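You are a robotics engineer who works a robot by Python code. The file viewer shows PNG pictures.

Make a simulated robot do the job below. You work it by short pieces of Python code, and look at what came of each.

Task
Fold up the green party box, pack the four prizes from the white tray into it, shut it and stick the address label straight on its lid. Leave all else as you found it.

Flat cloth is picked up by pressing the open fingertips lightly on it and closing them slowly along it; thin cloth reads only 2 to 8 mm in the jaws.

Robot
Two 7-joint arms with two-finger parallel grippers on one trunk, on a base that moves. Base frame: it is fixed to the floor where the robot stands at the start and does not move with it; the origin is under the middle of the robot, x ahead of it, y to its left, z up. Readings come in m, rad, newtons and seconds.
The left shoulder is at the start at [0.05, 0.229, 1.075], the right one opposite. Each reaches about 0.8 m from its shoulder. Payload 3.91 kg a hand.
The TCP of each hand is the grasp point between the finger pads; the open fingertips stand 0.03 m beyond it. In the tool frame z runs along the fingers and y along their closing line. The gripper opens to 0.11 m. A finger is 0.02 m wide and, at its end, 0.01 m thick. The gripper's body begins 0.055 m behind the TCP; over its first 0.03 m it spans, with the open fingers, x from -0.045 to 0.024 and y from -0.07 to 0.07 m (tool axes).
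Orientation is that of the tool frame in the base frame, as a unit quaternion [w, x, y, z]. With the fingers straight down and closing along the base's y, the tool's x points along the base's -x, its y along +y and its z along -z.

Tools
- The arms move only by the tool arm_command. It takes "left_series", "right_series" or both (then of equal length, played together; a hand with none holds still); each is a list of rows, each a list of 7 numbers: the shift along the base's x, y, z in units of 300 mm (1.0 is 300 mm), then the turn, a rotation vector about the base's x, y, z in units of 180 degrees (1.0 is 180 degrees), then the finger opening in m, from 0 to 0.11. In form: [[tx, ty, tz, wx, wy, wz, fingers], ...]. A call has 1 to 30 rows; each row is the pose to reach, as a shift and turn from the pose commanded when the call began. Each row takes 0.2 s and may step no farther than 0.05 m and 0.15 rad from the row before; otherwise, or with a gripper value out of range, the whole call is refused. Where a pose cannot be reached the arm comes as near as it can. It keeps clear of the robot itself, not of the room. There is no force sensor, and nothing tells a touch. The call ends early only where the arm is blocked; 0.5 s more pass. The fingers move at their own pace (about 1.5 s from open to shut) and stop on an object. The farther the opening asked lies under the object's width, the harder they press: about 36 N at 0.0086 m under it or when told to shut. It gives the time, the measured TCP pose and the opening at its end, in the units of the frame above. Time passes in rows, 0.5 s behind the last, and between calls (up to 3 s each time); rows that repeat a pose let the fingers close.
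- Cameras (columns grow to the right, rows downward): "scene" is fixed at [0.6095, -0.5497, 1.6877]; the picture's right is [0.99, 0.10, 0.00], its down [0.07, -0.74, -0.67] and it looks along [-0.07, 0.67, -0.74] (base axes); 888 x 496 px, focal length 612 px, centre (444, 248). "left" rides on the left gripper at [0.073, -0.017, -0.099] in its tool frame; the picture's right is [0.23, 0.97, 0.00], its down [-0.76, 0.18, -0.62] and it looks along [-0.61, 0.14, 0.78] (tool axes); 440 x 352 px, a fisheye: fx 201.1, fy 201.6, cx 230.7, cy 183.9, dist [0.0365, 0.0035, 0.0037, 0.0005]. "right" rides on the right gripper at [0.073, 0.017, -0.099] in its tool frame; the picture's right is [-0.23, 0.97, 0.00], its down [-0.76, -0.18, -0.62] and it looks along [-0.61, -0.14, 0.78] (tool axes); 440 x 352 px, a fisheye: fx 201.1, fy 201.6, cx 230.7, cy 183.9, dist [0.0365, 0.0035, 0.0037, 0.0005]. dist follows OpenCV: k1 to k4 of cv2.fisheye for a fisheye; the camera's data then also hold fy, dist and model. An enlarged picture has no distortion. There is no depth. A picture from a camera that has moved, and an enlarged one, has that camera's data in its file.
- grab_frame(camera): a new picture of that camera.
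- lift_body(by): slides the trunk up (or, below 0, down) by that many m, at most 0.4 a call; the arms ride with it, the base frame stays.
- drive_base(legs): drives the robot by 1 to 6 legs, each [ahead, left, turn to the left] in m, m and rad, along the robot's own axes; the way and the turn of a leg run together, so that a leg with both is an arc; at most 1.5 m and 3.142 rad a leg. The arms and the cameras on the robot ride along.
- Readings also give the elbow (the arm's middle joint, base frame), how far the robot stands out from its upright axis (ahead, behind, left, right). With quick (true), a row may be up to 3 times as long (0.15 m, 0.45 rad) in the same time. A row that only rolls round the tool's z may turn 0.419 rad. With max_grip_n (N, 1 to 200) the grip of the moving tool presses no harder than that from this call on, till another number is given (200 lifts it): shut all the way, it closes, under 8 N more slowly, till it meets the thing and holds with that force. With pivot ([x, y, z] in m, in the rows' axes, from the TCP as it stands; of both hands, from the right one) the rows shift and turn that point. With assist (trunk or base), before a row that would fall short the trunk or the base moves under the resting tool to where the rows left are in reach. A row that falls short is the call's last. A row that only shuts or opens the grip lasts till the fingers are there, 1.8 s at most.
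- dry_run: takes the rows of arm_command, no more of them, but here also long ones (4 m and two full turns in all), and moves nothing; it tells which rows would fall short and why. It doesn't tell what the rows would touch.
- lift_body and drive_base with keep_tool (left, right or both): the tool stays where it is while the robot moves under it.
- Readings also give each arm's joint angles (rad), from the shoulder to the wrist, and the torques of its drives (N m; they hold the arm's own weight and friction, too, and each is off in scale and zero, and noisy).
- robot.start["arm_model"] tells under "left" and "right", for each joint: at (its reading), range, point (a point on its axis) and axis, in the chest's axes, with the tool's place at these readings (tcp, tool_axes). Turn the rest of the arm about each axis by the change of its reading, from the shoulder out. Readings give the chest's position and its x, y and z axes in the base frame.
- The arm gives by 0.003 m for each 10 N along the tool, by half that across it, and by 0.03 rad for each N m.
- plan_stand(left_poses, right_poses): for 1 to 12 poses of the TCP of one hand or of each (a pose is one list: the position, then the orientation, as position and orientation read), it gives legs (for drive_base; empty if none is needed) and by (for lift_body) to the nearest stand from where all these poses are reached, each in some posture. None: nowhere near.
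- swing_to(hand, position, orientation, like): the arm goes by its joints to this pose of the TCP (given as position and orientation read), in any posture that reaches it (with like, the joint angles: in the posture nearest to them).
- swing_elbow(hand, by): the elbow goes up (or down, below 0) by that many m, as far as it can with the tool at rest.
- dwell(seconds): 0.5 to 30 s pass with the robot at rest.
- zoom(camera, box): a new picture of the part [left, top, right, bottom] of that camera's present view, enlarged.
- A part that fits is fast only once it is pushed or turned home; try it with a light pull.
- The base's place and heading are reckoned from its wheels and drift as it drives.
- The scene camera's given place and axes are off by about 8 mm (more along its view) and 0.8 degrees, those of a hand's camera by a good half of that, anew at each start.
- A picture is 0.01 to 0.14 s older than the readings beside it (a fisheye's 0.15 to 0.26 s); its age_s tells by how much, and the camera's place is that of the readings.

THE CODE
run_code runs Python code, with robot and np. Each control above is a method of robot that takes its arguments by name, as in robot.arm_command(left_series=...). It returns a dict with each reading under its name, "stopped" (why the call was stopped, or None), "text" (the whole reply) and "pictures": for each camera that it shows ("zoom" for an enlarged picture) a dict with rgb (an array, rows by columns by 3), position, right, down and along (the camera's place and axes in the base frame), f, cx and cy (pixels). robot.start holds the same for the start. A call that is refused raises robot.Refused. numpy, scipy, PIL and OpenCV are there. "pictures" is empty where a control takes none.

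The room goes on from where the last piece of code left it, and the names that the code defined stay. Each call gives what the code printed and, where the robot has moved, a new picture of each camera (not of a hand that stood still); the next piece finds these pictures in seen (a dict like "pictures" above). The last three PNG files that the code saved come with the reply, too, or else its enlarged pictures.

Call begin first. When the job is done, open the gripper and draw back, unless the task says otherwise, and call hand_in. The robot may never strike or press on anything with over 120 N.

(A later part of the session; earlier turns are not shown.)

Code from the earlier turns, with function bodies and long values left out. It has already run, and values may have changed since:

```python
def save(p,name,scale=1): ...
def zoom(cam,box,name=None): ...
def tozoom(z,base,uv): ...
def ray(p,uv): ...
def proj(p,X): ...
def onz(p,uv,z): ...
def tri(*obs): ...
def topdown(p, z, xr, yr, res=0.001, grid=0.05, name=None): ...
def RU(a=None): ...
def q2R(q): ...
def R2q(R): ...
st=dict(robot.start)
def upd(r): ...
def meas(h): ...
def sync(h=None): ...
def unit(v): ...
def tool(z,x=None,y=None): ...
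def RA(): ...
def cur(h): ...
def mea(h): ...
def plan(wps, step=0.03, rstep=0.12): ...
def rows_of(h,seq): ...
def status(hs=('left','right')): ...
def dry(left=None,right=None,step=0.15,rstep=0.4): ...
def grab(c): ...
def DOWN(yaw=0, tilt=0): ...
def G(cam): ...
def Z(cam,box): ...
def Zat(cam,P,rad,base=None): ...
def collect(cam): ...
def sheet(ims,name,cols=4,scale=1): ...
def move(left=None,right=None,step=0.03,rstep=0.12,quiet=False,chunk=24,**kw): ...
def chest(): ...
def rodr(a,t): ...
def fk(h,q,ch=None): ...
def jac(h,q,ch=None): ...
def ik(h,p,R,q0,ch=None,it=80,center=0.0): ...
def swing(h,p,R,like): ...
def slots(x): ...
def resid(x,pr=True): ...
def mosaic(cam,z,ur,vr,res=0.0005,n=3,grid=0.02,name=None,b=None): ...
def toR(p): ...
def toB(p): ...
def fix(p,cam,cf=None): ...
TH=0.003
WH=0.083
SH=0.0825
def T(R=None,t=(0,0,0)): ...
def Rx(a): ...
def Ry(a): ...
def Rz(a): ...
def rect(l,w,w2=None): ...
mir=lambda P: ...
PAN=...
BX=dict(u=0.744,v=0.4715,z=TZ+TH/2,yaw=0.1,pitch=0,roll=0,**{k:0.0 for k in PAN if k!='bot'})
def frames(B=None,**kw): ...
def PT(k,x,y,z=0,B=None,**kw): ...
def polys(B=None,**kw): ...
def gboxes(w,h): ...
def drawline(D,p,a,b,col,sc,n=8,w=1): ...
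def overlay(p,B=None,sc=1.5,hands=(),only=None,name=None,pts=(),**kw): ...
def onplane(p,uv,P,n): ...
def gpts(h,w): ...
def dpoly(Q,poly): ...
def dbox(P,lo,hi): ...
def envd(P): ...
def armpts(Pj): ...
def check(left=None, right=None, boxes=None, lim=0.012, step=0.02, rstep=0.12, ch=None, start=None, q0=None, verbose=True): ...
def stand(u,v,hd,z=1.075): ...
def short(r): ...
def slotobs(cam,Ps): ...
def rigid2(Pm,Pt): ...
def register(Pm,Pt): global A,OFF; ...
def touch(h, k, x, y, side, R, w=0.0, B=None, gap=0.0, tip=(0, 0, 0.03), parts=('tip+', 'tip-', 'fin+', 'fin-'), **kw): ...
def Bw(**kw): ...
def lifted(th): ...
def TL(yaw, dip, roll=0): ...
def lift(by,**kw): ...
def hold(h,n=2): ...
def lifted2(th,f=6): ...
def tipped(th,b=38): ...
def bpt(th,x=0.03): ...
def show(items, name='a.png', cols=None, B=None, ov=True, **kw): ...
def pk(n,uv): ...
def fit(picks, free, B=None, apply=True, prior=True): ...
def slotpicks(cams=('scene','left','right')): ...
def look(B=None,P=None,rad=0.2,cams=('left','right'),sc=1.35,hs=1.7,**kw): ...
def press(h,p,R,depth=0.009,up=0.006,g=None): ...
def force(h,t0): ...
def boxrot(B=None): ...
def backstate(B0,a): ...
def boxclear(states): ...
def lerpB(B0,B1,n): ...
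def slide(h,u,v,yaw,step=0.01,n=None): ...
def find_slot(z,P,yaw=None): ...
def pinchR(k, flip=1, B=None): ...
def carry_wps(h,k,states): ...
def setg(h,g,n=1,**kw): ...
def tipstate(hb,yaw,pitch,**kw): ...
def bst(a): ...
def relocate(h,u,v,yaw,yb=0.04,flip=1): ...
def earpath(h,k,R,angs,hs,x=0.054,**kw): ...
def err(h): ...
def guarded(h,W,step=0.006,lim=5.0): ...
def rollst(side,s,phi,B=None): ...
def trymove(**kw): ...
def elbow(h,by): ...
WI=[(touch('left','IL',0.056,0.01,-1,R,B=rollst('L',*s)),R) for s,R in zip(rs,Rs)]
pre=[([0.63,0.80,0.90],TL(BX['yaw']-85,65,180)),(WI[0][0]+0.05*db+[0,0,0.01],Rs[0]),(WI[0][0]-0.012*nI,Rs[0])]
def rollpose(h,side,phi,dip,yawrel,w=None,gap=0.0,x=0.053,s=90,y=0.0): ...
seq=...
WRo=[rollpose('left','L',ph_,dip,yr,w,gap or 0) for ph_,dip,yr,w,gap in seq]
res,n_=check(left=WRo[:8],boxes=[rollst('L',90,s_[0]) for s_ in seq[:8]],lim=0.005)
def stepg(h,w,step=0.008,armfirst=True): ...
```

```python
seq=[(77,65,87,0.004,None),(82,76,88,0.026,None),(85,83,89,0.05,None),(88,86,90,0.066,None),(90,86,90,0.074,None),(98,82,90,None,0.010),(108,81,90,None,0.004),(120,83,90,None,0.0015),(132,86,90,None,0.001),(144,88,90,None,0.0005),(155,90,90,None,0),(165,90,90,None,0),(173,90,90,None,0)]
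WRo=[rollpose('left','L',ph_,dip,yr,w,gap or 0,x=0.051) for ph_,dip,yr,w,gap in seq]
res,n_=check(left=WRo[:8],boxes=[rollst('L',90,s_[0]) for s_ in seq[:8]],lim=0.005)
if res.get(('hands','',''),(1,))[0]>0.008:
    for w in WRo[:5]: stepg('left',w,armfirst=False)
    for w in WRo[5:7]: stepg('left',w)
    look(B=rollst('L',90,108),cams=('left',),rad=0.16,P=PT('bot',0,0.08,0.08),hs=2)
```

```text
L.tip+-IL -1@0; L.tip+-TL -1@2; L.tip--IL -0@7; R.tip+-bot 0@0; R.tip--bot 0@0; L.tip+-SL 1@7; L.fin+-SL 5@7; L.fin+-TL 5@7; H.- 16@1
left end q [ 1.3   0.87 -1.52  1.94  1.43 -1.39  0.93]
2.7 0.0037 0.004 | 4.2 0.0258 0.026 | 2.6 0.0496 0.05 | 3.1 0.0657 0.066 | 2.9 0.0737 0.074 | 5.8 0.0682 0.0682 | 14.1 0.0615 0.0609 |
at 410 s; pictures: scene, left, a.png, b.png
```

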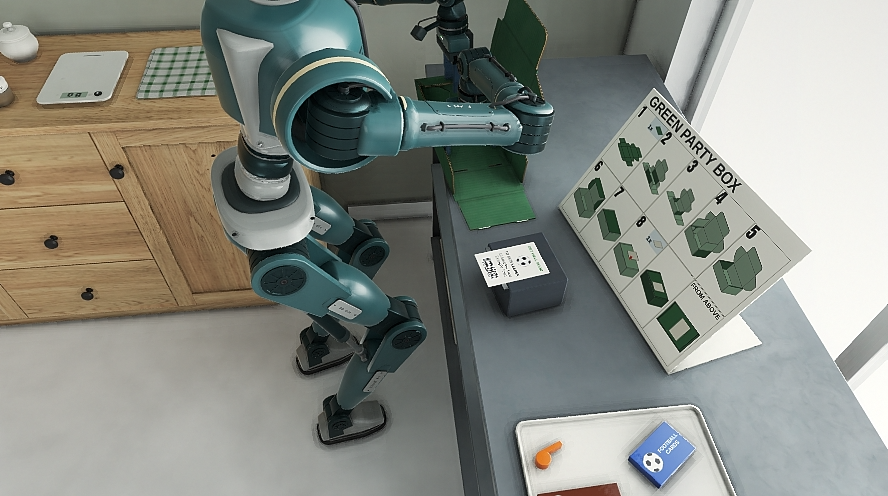

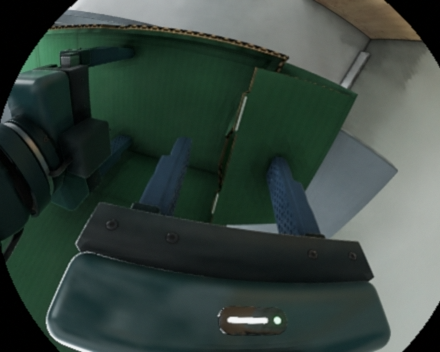

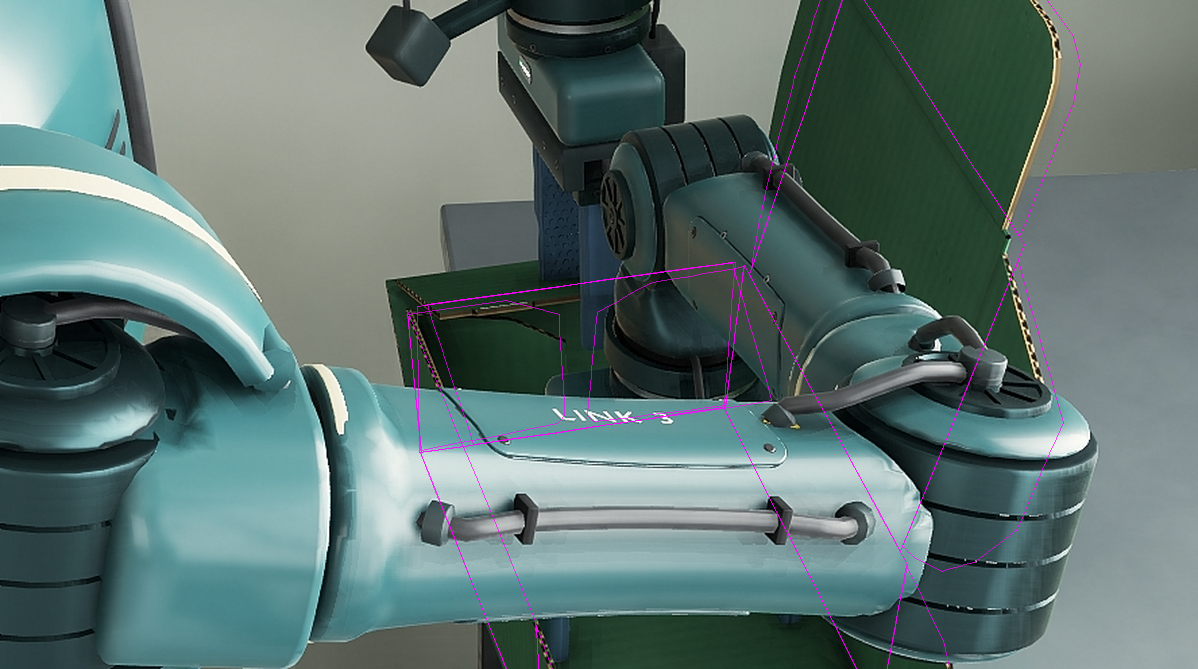

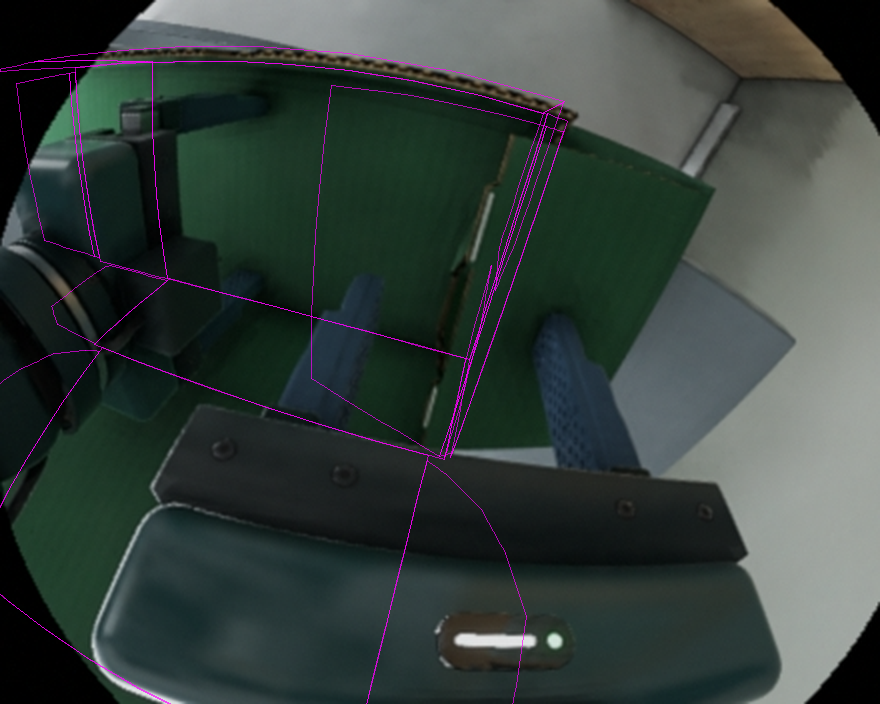

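```python
import inspect
for k,v in PAN.items(): print(k,v[0],np.round(np.array(v[2]),4).tolist())
```

```text
bot None [[-0.077, -0.1185], [0.077, -0.1185], [0.077, 0.1185], [-0.077, 0.1185]]
F bot [[0.0, -0.116], [0.083, -0.116], [0.083, 0.116], [0.0, 0.116]]
B bot [[0.0, -0.116], [0.082, -0.116], [0.082, 0.116], [0.0, 0.116]]
FL F [[0.0, 0.003], [0.068, 0.003], [0.072, 0.007], [0.072, 0.065], [0.047, 0.078], [0.0, 0.081]]
FR F [[0.0, -0.003], [0.068, -0.003], [0.072, -0.007], [0.072, -0.065], [0.047, -0.078], [0.0, -0.081]]
BL B [[0.0, -0.003], [0.068, -0.003], [0.072, -0.007], [0.072, -0.065], [0.047, -0.078], [0.0, -0.081]]
BR B [[0.0, 0.003], [0.068, 0.003], [0.072, 0.007], [0.072, 0.065], [0.047, 0.078], [0.0, 0.081]]
lid B [[0.0, -0.1075], [0.1495, -0.1075], [0.1495, 0.1075], [0.0, 0.1075]]
DL lid [[0.0, -0.003], [0.012, -0.006], [0.036, -0.017], [0.055, -0.036], [0.074, -0.066], [0.074, -0.117], [0.0, -0.142]]
DR lid [[0.0, 0.003], [0.012, 0.006], [0.036, 0.017], [0.055, 0.036], [0.074, 0.066], [0.074, 0.117], [0.0, 0.142]]
tuck lid [[0.0, -0.102], [0.058, -0.102], [0.071, -0.096], [0.076, -0.084], [0.076, 0.084], [0.071, 0.096], [0.058, 0.102], [0.0, 0.102]]
SL bot [[0.0, -0.0775], [0.0825, -0.0775], [0.0825, 0.0775], [0.0, 0.0775]]
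SR bot [[0.0, -0.0775], [0.0825, -0.0775], [0.0825, 0.0775], [0.0, 0.0775]]
TL SL [[0.0, -0.074], [0.007, -0.074], [0.007, 0.074], [0.0, 0.074]]
TR SR [[0.0, -0.074], [0.007, -0.074], [0.007, 0.074], [0.0, 0.074]]
IL TL [[0.0, -0.074], [0.0805, -0.071], [0.0805, 0.071], [0.0, 0.074]]
IR TR [[0.0, -0.074], [0.0805, -0.071], [0.0805, 0.071], [0.0, 0.074]]
at 410 s; pictures: none, as the robot has not moved
```

```python
status(); look(ov=False)
```

```text
left pos [0.6681 0.5841 0.8911] err mm [-1.7  6.3 12.5] rot err [ 2.1 -0.3  0.4] w 0.0615 q [ 0.89  0.78 -0.93  1.96  1.25 -1.75  0.86] elb [0.43 0.78 1.  ]
right pos [0.6915 0.4396 0.8135] err mm [ 0.1 -1.2 11.5] rot err [ 0.1 -0.1  0.2] w 0.0998 q [ 1.34  0.14 -1.75  1.56  1.34 -1.36  0.03] elb [0.72 0.15 1.07]
at 410 s; pictures: a.png, b.png
```

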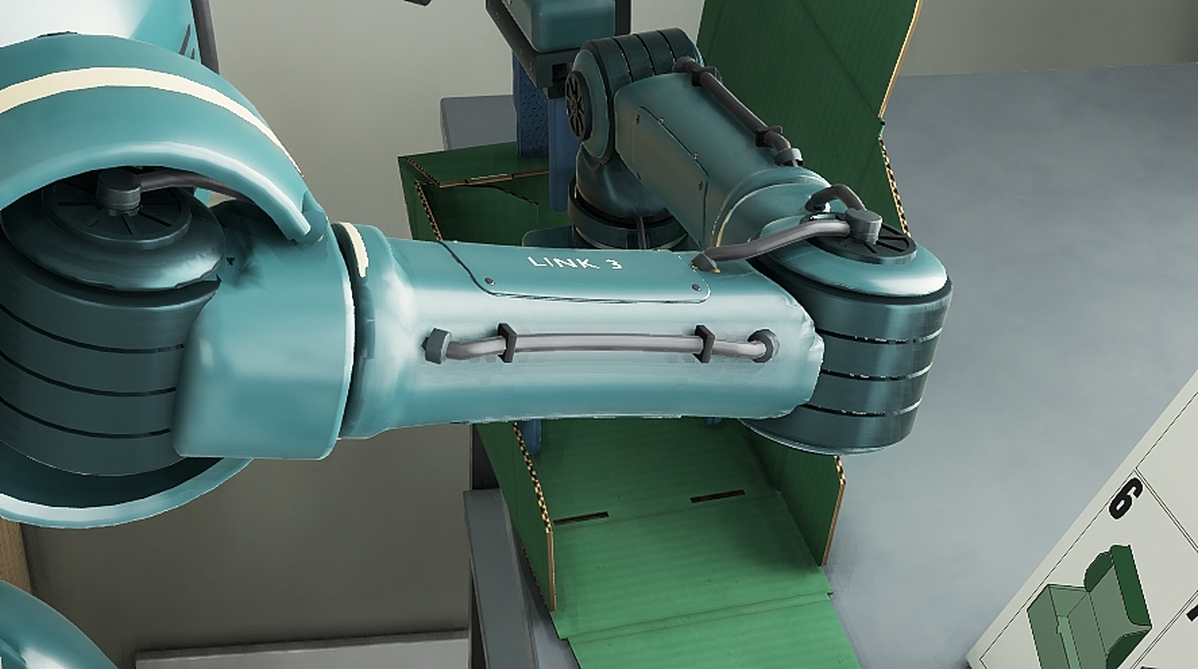

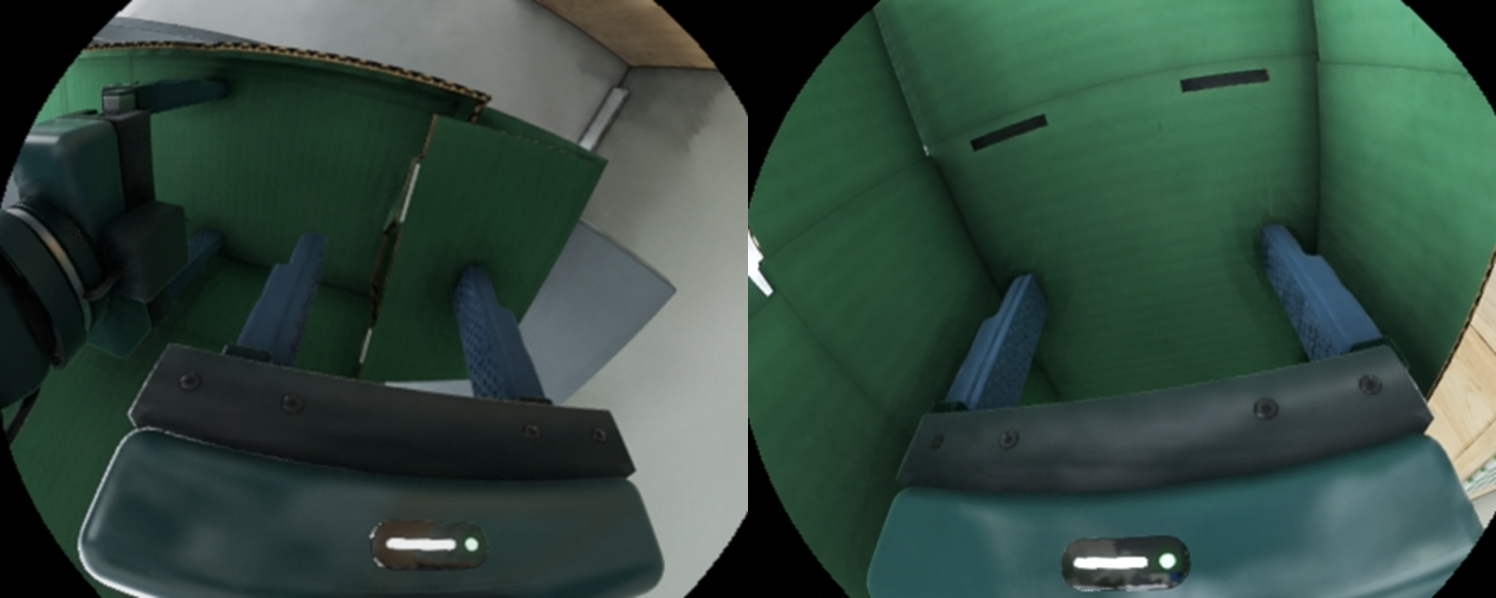

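```python
p,R=cur('left')
move(left=[(p+[0,0,0.02],R)],step=0.005)
move(left=[(p+[0,0,0.10],R)],step=0.01); hold('left',2)
look(ov=False)
```

```text
left pos [0.6692 0.5783 0.8966] err mm [-0.7  0.6 -2. ] rot err [-0.1 -0.3 -0.1] w 0.0602 q [ 0.89  0.78 -0.91  1.96  1.29 -1.74  0.86] elb [0.43 0.78 1.  ]
left pos [0.6701 0.5783 0.9767] err mm [ 0.2  0.6 -1.9] rot err [-0.1 -0.3 -0.1] w 0.0604 q [ 1.18  0.82 -1.01  1.98  1.52 -1.78  0.95] elb [0.45 0.79 1.07]
left pos [0.6701 0.5783 0.9768] err mm [ 0.2  0.6 -1.8] rot err [-0.1 -0.3 -0.1] w 0.0604 q [ 1.18  0.82 -1.01  1.98  1.52 -1.78  0.95] elb [0.45 0.8  1.07]
at 415 s; pictures: scene, left, a.png, b.png
```

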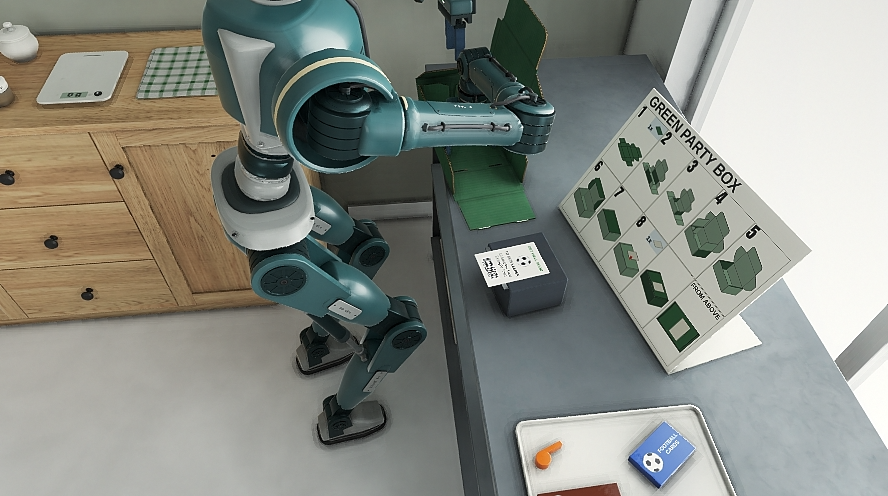

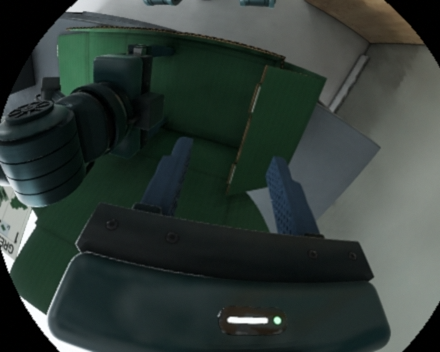

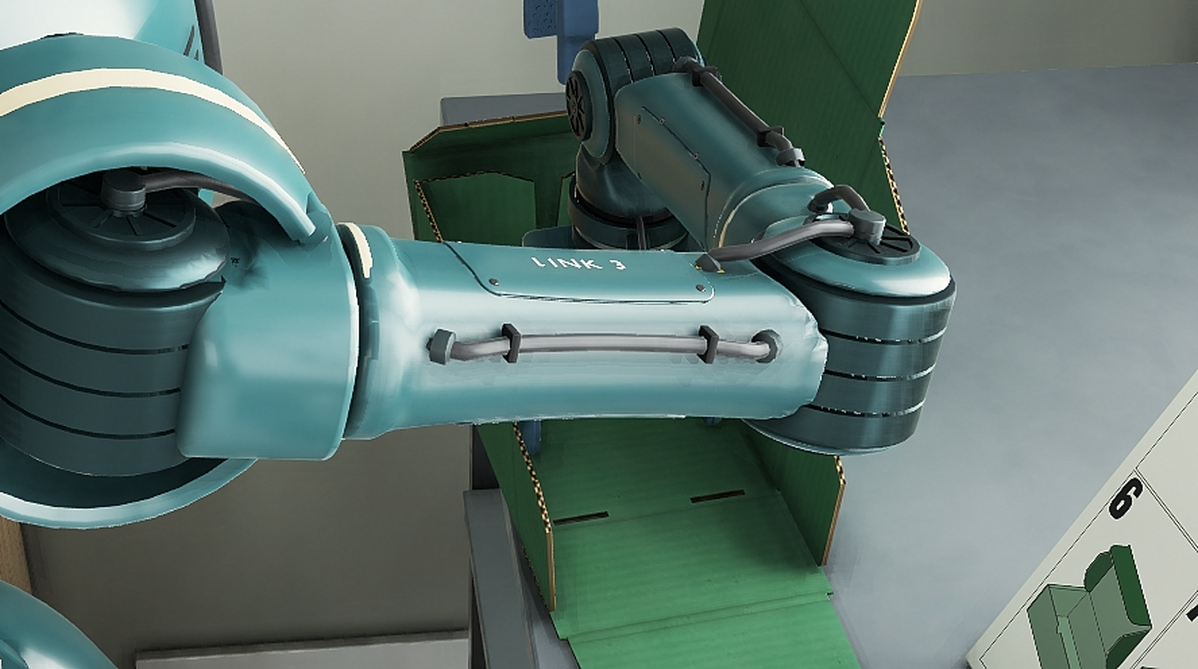

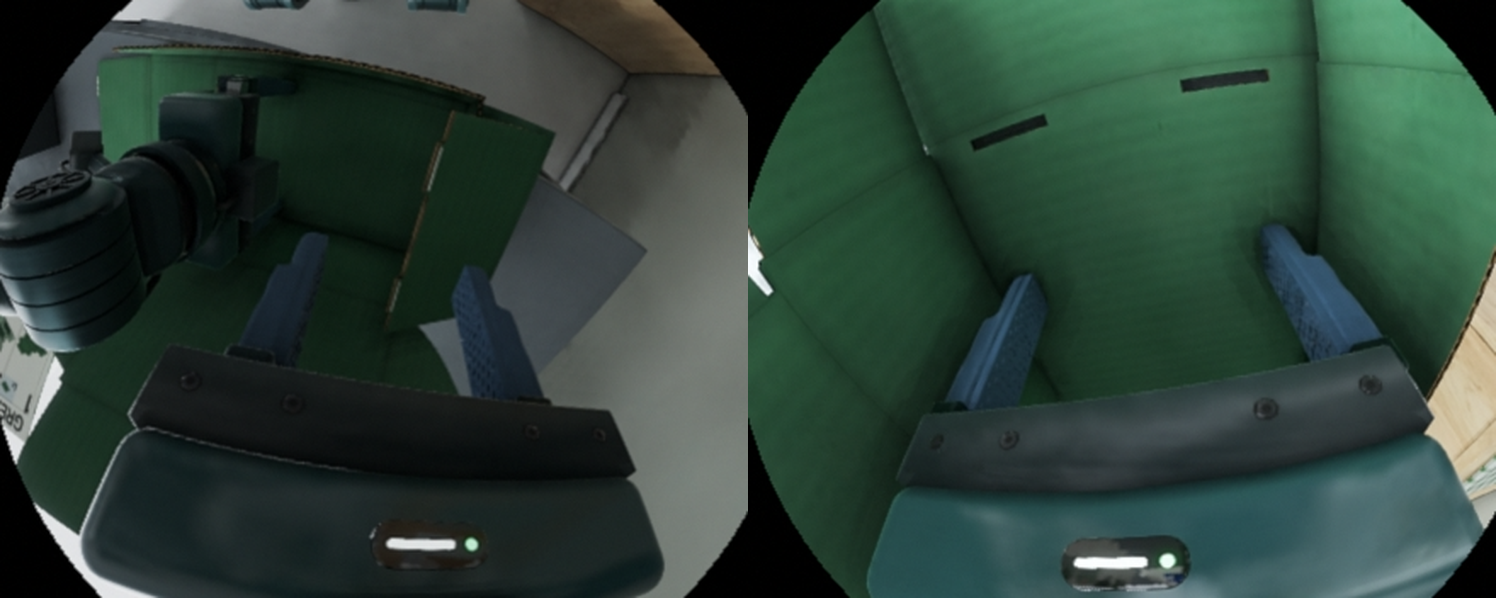

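```python
Bt=Bw(SL=50,TL=50,IL=50)
P=PT('IL',0.04,0,0,Bt)
show([(Zat('scene',PT('IL',0.03,0.03,0,Bt),0.07),1.3)],'a.png',B=Bt,ov=False)
show([(Zat('left',P,0.13),1.6)],'b.png',B=Bt,only=['SL','TL','IL','FL','BL','F'])
```

```text
at 415 s; pictures: a.png, b.png
```

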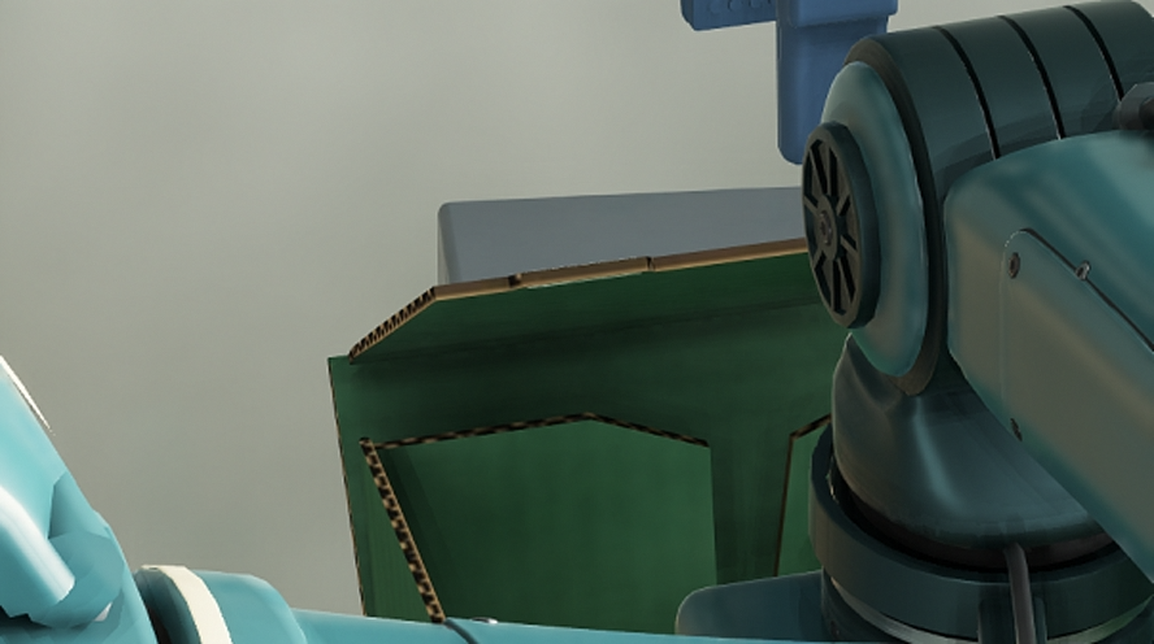

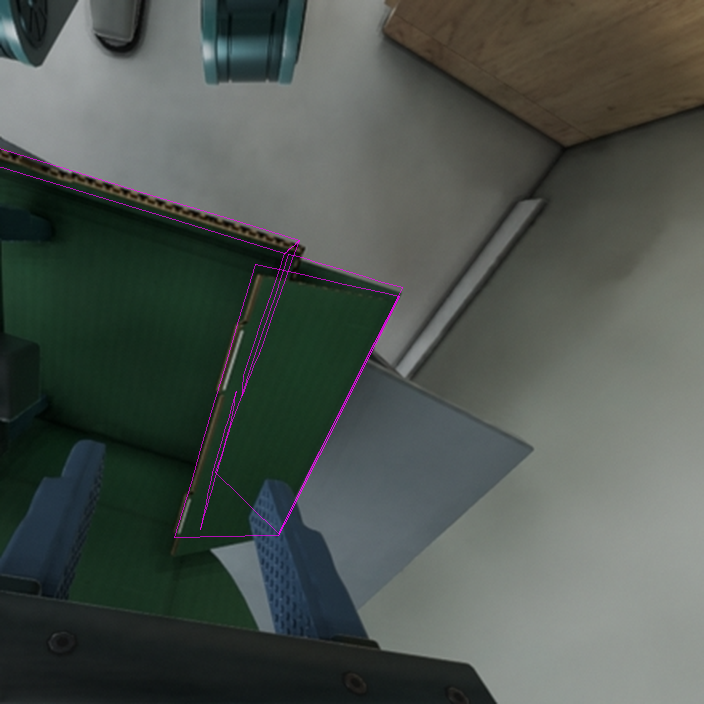

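```python
print(PT('SL',SH,0.0775,0,Bt),PT('SL',SH,-0.0775,0,Bt))
sgn=1 if PT('SL',SH,0.0775,0,Bt)[0]<PT('SL',SH,-0.0775,0,Bt)[0] else -1
BX.update(Bt)
pks=[('a',(329,358),'SL',(SH,sgn*0.0775)),('a',(436,292),'IL',(0.0805,sgn*0.071)),('a',(588,414),'FL',(0.047,0.078)),('a',(708,444),'FL',(0.072,0.065)),('a',(792,435),'BL',(0.072,-0.065)),('a',(366,440),'F',(WH,PAN['FL'][1][1,3])),
('b',(400,294),'SL',(SH,sgn*0.0775)),('b',(259,276),'IL',(0.0805,sgn*0.071)),('b',(174,555),'IL',(0.0805,-sgn*0.071)),('b',(301,246),'F',(WH,PAN['FL'][1][1,3]))]
fit(pks,'SL TL IL F FL BL u v')
show([(Zat('scene',PT('IL',0.03,0.03,0,Bt),0.07),1.3)],'a.png',only=['SL','TL','IL','FL','BL','F'])
show([(Zat('left',P,0.13),1.6)],'b.png',only=['SL','TL','IL','FL','BL','F'])
```

```text
[0.5829 0.639  0.8447] [0.7363 0.6609 0.8447]
{'SL': 53.6, 'TL': 70.7, 'IL': 16.0, 'F': 85.7, 'FL': 91.1, 'BL': 90.1, 'u': 0.6851, 'v': 0.4823} [2.0, 0.6, 0.3, 0.4, 0.4, 0.9, 1.7, 1.2, 0.5, 0.9]
at 415 s; pictures: a.png, b.png
```

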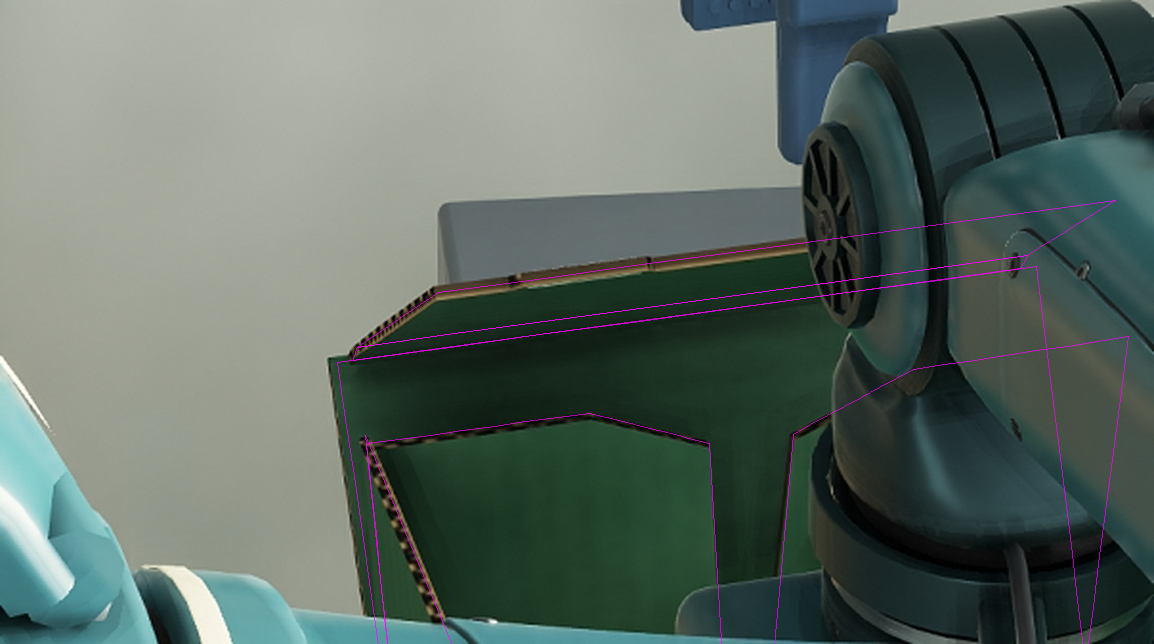

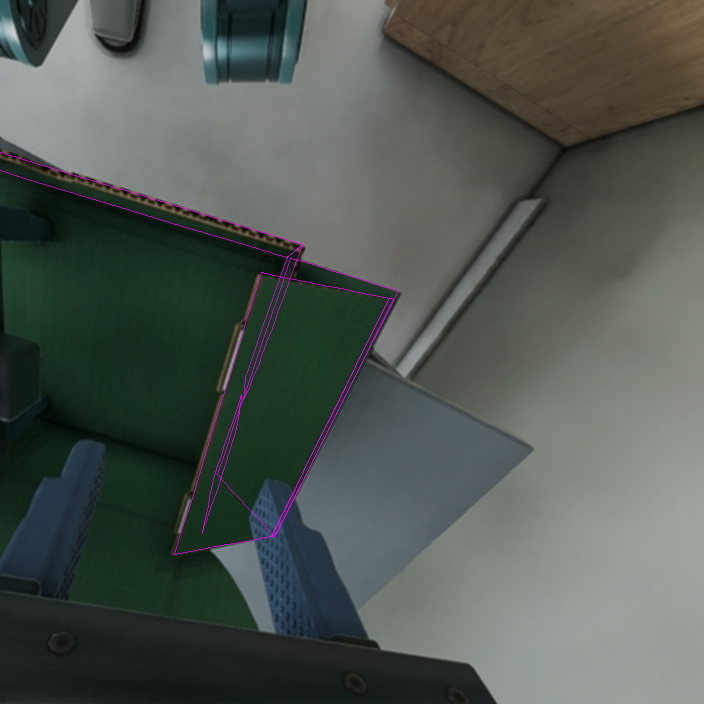

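```python
BX['TL']=BX['IL']=43.5
def to2(P,sg):
    F=frames()['bot']; Q=(np.array(P)-F[:3,3])@F[:3,:3]; return np.array([sg*Q[1],Q[2]])
def wrap(side,s,phi,xs,dip,w=None,gap=0.0,a=0.0,yawrel=90,dw=0.0):
    sg=1 if side=='L' else -1; B=rollst(side,s,phi); F=frames(B)
    R=TL(BX['yaw']-sg*yawrel,dip,180 if side=='L' else 0); f=R.apply([0,0,1]); c=R.apply([0,1,0]); 
    if c[2]<-1e-6 or (abs(c[2])<1e-6 and c@F['bot'][:3,1]*sg>0): c=-c
    Po=PT('S'+side,xs,0,-TH/2-gap,B)+a*F['bot'][:3,0]
    Fi=F['I'+side]; n=-Fi[:3,2]; wi=((Fi[:3,3]+n*TH/2-Po)@n)/(c@n); xi=(Po+c*wi-Fi[:3,3])@Fi[:3,0]
    ww=wi+dw if w is None else w
    return (Po+c*ww/2-0.03*f,R,float(ww)),B,(round(float(wi),4),round(float(xi),4))
spec=[(53.6,87,0.052,45,0.11,0.007),(60,87,0.050,45,0.11,0),(70,87,0.048,45,0.11,0),(80,87,0.046,47,0.11,0),(90,87,0.045,50,0.10,0),(90,87,0.045,54,None,0),(90,100,0.045,62,None,0),(90,112,0.044,70,None,0),(90,124,0.043,78,None,0),(90,135,0.042,85,None,0),(90,146,0.038,90,None,0),(90,157,0.034,90,None,0),(90,168,0.032,90,None,0),(90,176,0.032,90,None,0)]
WW=[];BB=[]
for s,ph,xs,dp,w,gp in spec:
    wp,B,info=wrap('L',s,ph,xs,dp,w,gp); WW.append(wp);BB.append(B); print(s,ph,dp,info,np.round(to2(wp[0],1),4))
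p0,R0,g0=WW[0]; f0=R0.apply([0,0,1])
pre=[(p0-0.06*f0+[0,0,0.06],R0,0.11),(p0-0.06*f0,R0,0.11)]
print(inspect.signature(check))
r=check(left=pre+WW,boxes=[BX,BX]+BB)
dry(left=pre+WW)
```

```text
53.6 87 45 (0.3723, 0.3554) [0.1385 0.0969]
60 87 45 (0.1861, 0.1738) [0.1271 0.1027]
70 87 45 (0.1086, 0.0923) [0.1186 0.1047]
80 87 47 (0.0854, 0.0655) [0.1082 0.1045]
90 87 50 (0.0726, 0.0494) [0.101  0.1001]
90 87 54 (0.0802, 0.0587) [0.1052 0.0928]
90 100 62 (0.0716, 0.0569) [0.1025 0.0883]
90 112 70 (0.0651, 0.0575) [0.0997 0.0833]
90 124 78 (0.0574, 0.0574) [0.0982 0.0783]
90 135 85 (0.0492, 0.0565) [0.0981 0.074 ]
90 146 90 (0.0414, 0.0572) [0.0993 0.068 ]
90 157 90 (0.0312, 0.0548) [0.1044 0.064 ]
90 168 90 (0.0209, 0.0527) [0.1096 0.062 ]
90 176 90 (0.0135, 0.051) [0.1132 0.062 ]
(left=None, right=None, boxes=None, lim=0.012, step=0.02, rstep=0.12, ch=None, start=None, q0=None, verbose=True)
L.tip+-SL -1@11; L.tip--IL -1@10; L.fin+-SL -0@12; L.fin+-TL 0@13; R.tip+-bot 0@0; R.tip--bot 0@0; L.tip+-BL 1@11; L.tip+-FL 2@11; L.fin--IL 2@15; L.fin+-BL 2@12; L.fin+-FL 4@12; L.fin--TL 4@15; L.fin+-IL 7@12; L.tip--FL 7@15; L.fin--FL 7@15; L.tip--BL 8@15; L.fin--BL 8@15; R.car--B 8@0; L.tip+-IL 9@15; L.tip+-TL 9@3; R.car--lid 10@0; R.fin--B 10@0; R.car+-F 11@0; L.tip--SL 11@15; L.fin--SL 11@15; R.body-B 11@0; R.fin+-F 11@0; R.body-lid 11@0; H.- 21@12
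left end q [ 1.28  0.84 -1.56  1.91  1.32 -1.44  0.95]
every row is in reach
at 415 s; pictures: scene
```

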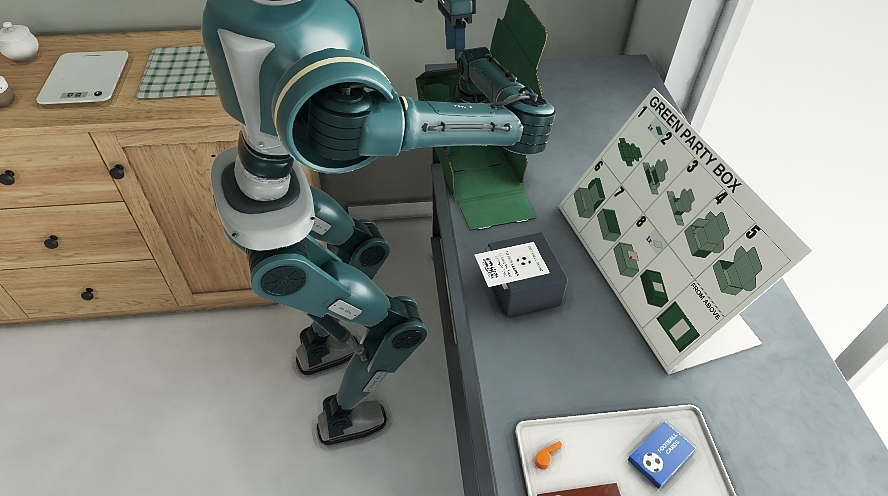

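```python
move(left=pre,step=0.02,rstep=0.1)
move(left=[WW[0]],step=0.01)
guarded('left',WW[1:5],step=0.006,lim=6)
BX.update(BB[4]); status(); look(P=PT('IL',0.02,0),rad=0.1,only=['SL','TL','IL','FL','BL','F','B'])
```

```text
left pos [0.6567 0.6628 0.9187] err mm [-2.8  1.4 -2.1] rot err [-0.2 -0.4 -0.2] w 0.1099 q [ 0.73  1.11 -0.76  1.69  2.   -1.41  0.25] elb [0.34 0.82 1.04]
left pos [0.6639 0.6204 0.8779] err mm [-1.6  1.  -0.5] rot err [-0.2 -0.3  0. ] w 0.1099 q [ 0.7   1.04 -0.84  1.73  1.91 -1.29  0.29] elb [0.35 0.82 1.02]
3.4 2.5 2.2 2.9 
left pos [0.6692 0.5843 0.8802] err mm [-1.6  2.  -1.4] rot err [-0.  -0.3 -0.2] w 0.1 q [ 0.76  0.98 -0.89  1.82  1.77 -1.28  0.47] elb [0.37 0.81 1.01]
right pos [0.6915 0.4396 0.8135] err mm [ 0.1 -1.2 11.5] rot err [0.1 0.1 0.2] w 0.0998 q [ 1.34  0.14 -1.75  1.57  1.34 -1.37  0.04] elb [0.73 0.15 1.07]
at 422 s; pictures: scene, left, a.png, b.png
```

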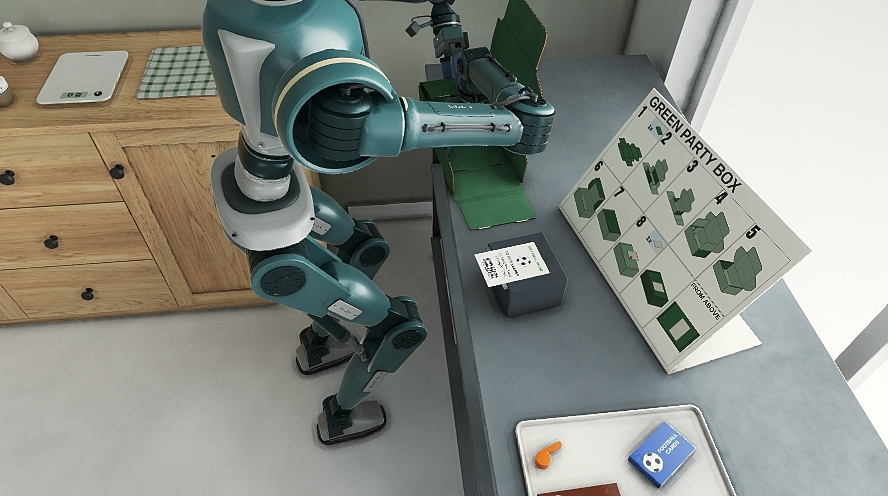

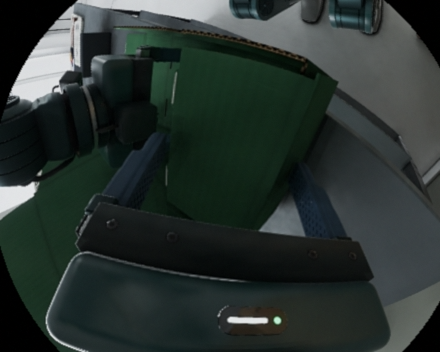

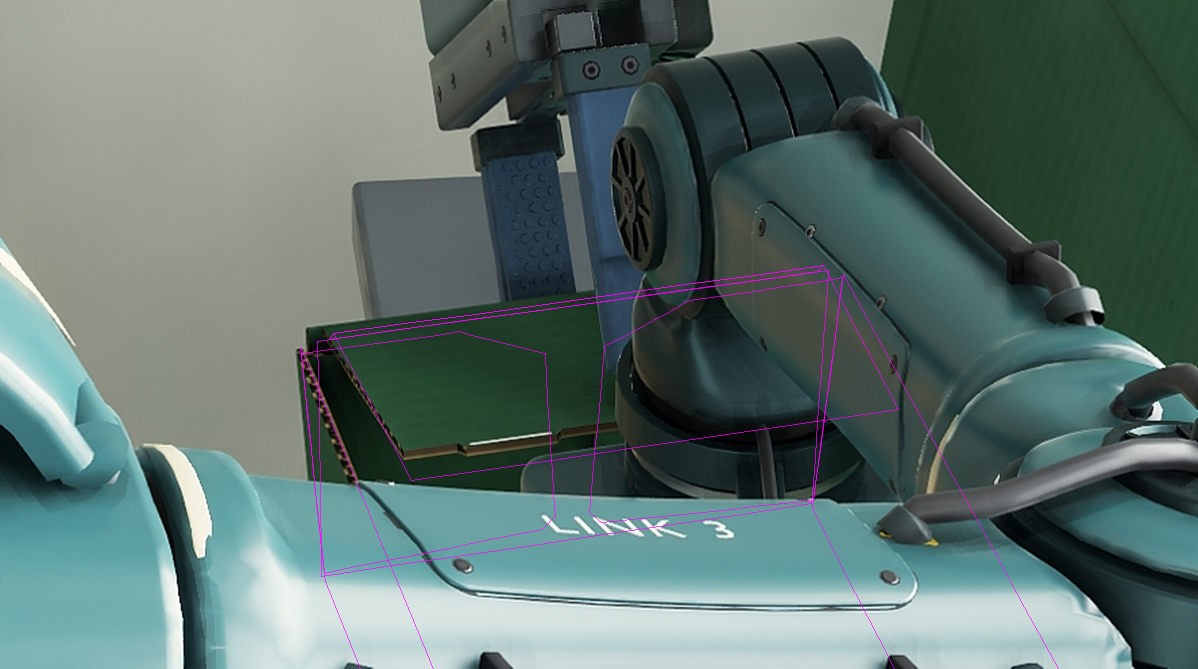

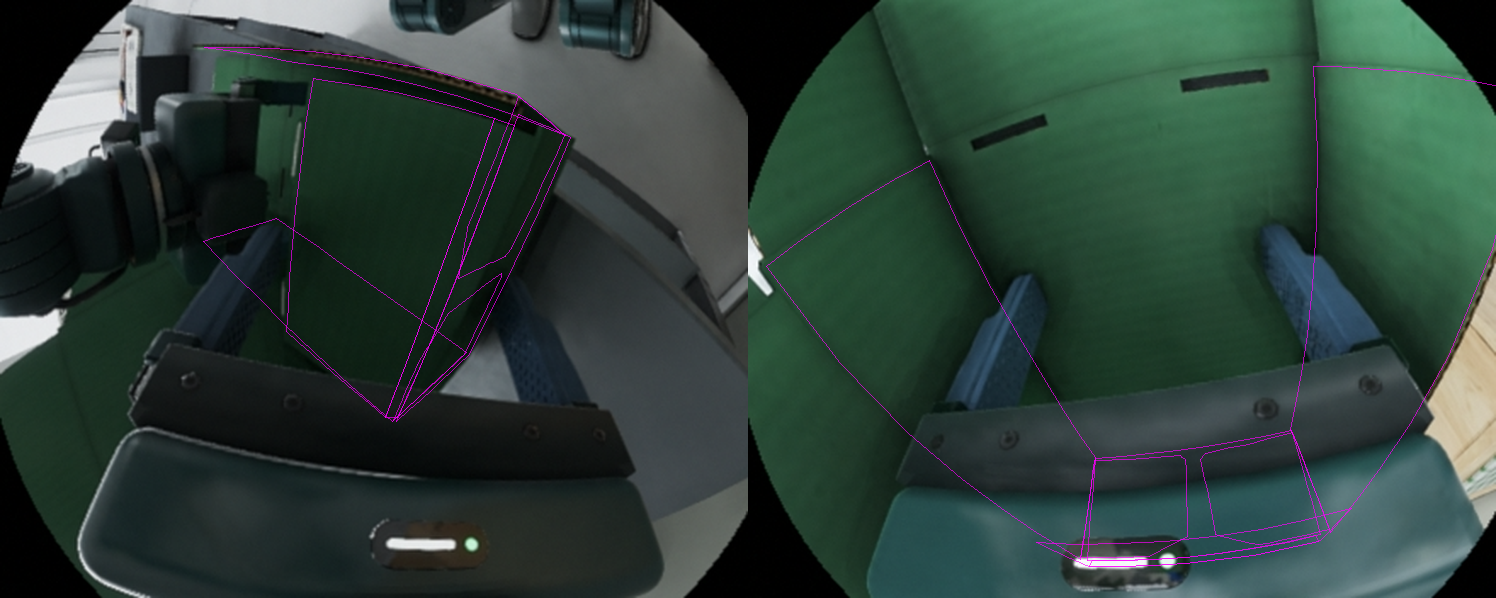

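```python
for i in range(5,10):
    stepg('left',WW[i],step=0.008)
    BX.update(BB[i])
    if err('left')>7: print('resist'); break
print(); status(); look(P=PT('IL',0.02,0),rad=0.1,cams=('left',),hs=2,only=['SL','TL','IL','F'])
```

```text
12.1 0.0883 0.0802 | resist

left pos [0.667  0.5967 0.8688] err mm [-3.2 10.3 -5.5] rot err [ 2.7 -0.1 -0.1] w 0.0883 q [ 0.78  0.99 -0.93  1.84  1.66 -1.31  0.52] elb [0.37 0.81 1.01]
right pos [0.6914 0.4393 0.8139] err mm [ 0.  -1.5 11.9] rot err [-0.2  0.   0.3] w 0.0998 q [ 1.35  0.14 -1.75  1.58  1.34 -1.37  0.04] elb [0.73 0.15 1.06]
at 424 s; pictures: scene, left, a.png, b.png
```

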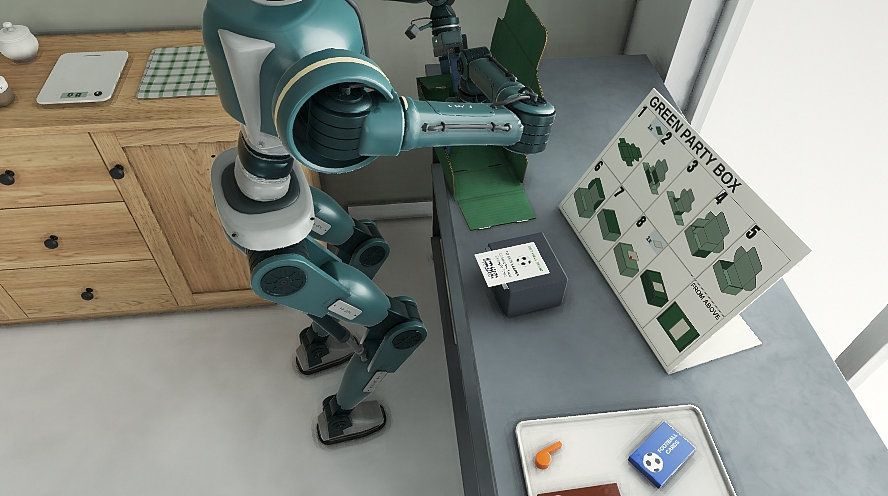

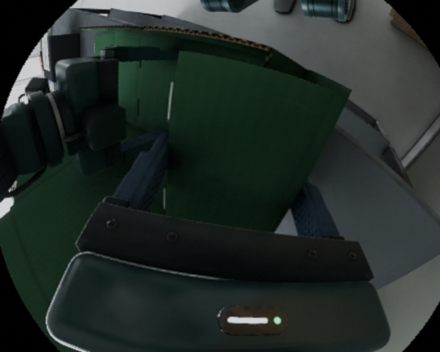

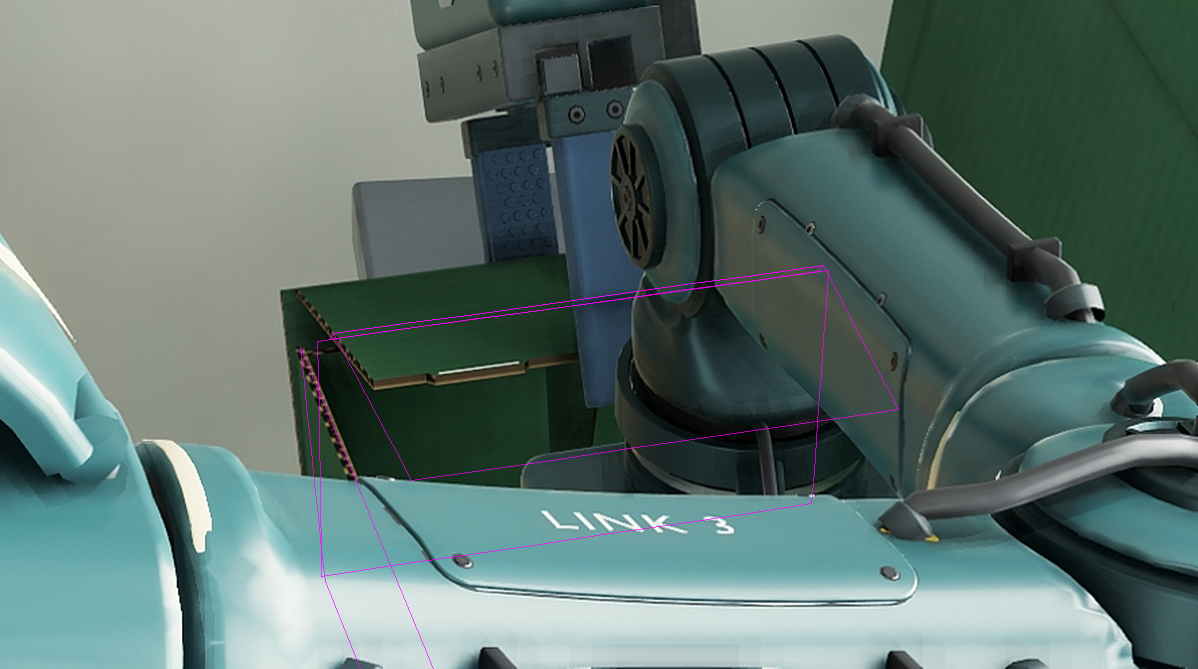

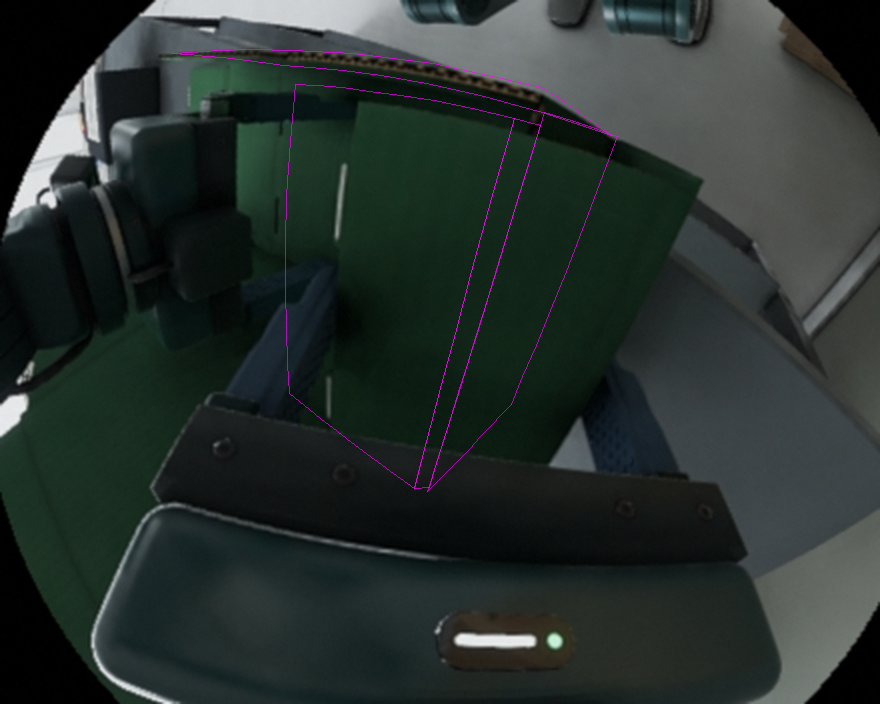

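```python
setg('left',0.11,2)
move(left=[(WW[2][0]+[0,0.004,0.004],WW[2][1],0.11)],step=0.006); hold('left',1)
look(P=PT('IL',0.02,0),rad=0.1,cams=('left',),hs=2,B=BB[2],only=['SL','TL','IL','F'])
```

```text
left pos [0.6692 0.5886 0.8741] err mm [-1.   2.2 -0.2] rot err [-0.1 -0.4 -0.1] w 0.1099 q [ 0.78  0.98 -0.92  1.83  1.71 -1.3   0.5 ] elb [0.37 0.81 1.02]
left pos [0.6673 0.6048 0.8877] err mm [-1.   1.1 -2.5] rot err [-0.2 -0.3 -0.1] w 0.1099 q [ 0.72  1.02 -0.84  1.76  1.89 -1.29  0.35] elb [0.36 0.81 1.02]
left pos [0.6674 0.6048 0.8876] err mm [-0.9  1.1 -2.6] rot err [-0.1 -0.3 -0.3] w 0.1099 q [ 0.72  1.02 -0.84  1.76  1.89 -1.29  0.35] elb [0.36 0.81 1.02]
at 426 s; pictures: scene, left, a.png, b.png
```

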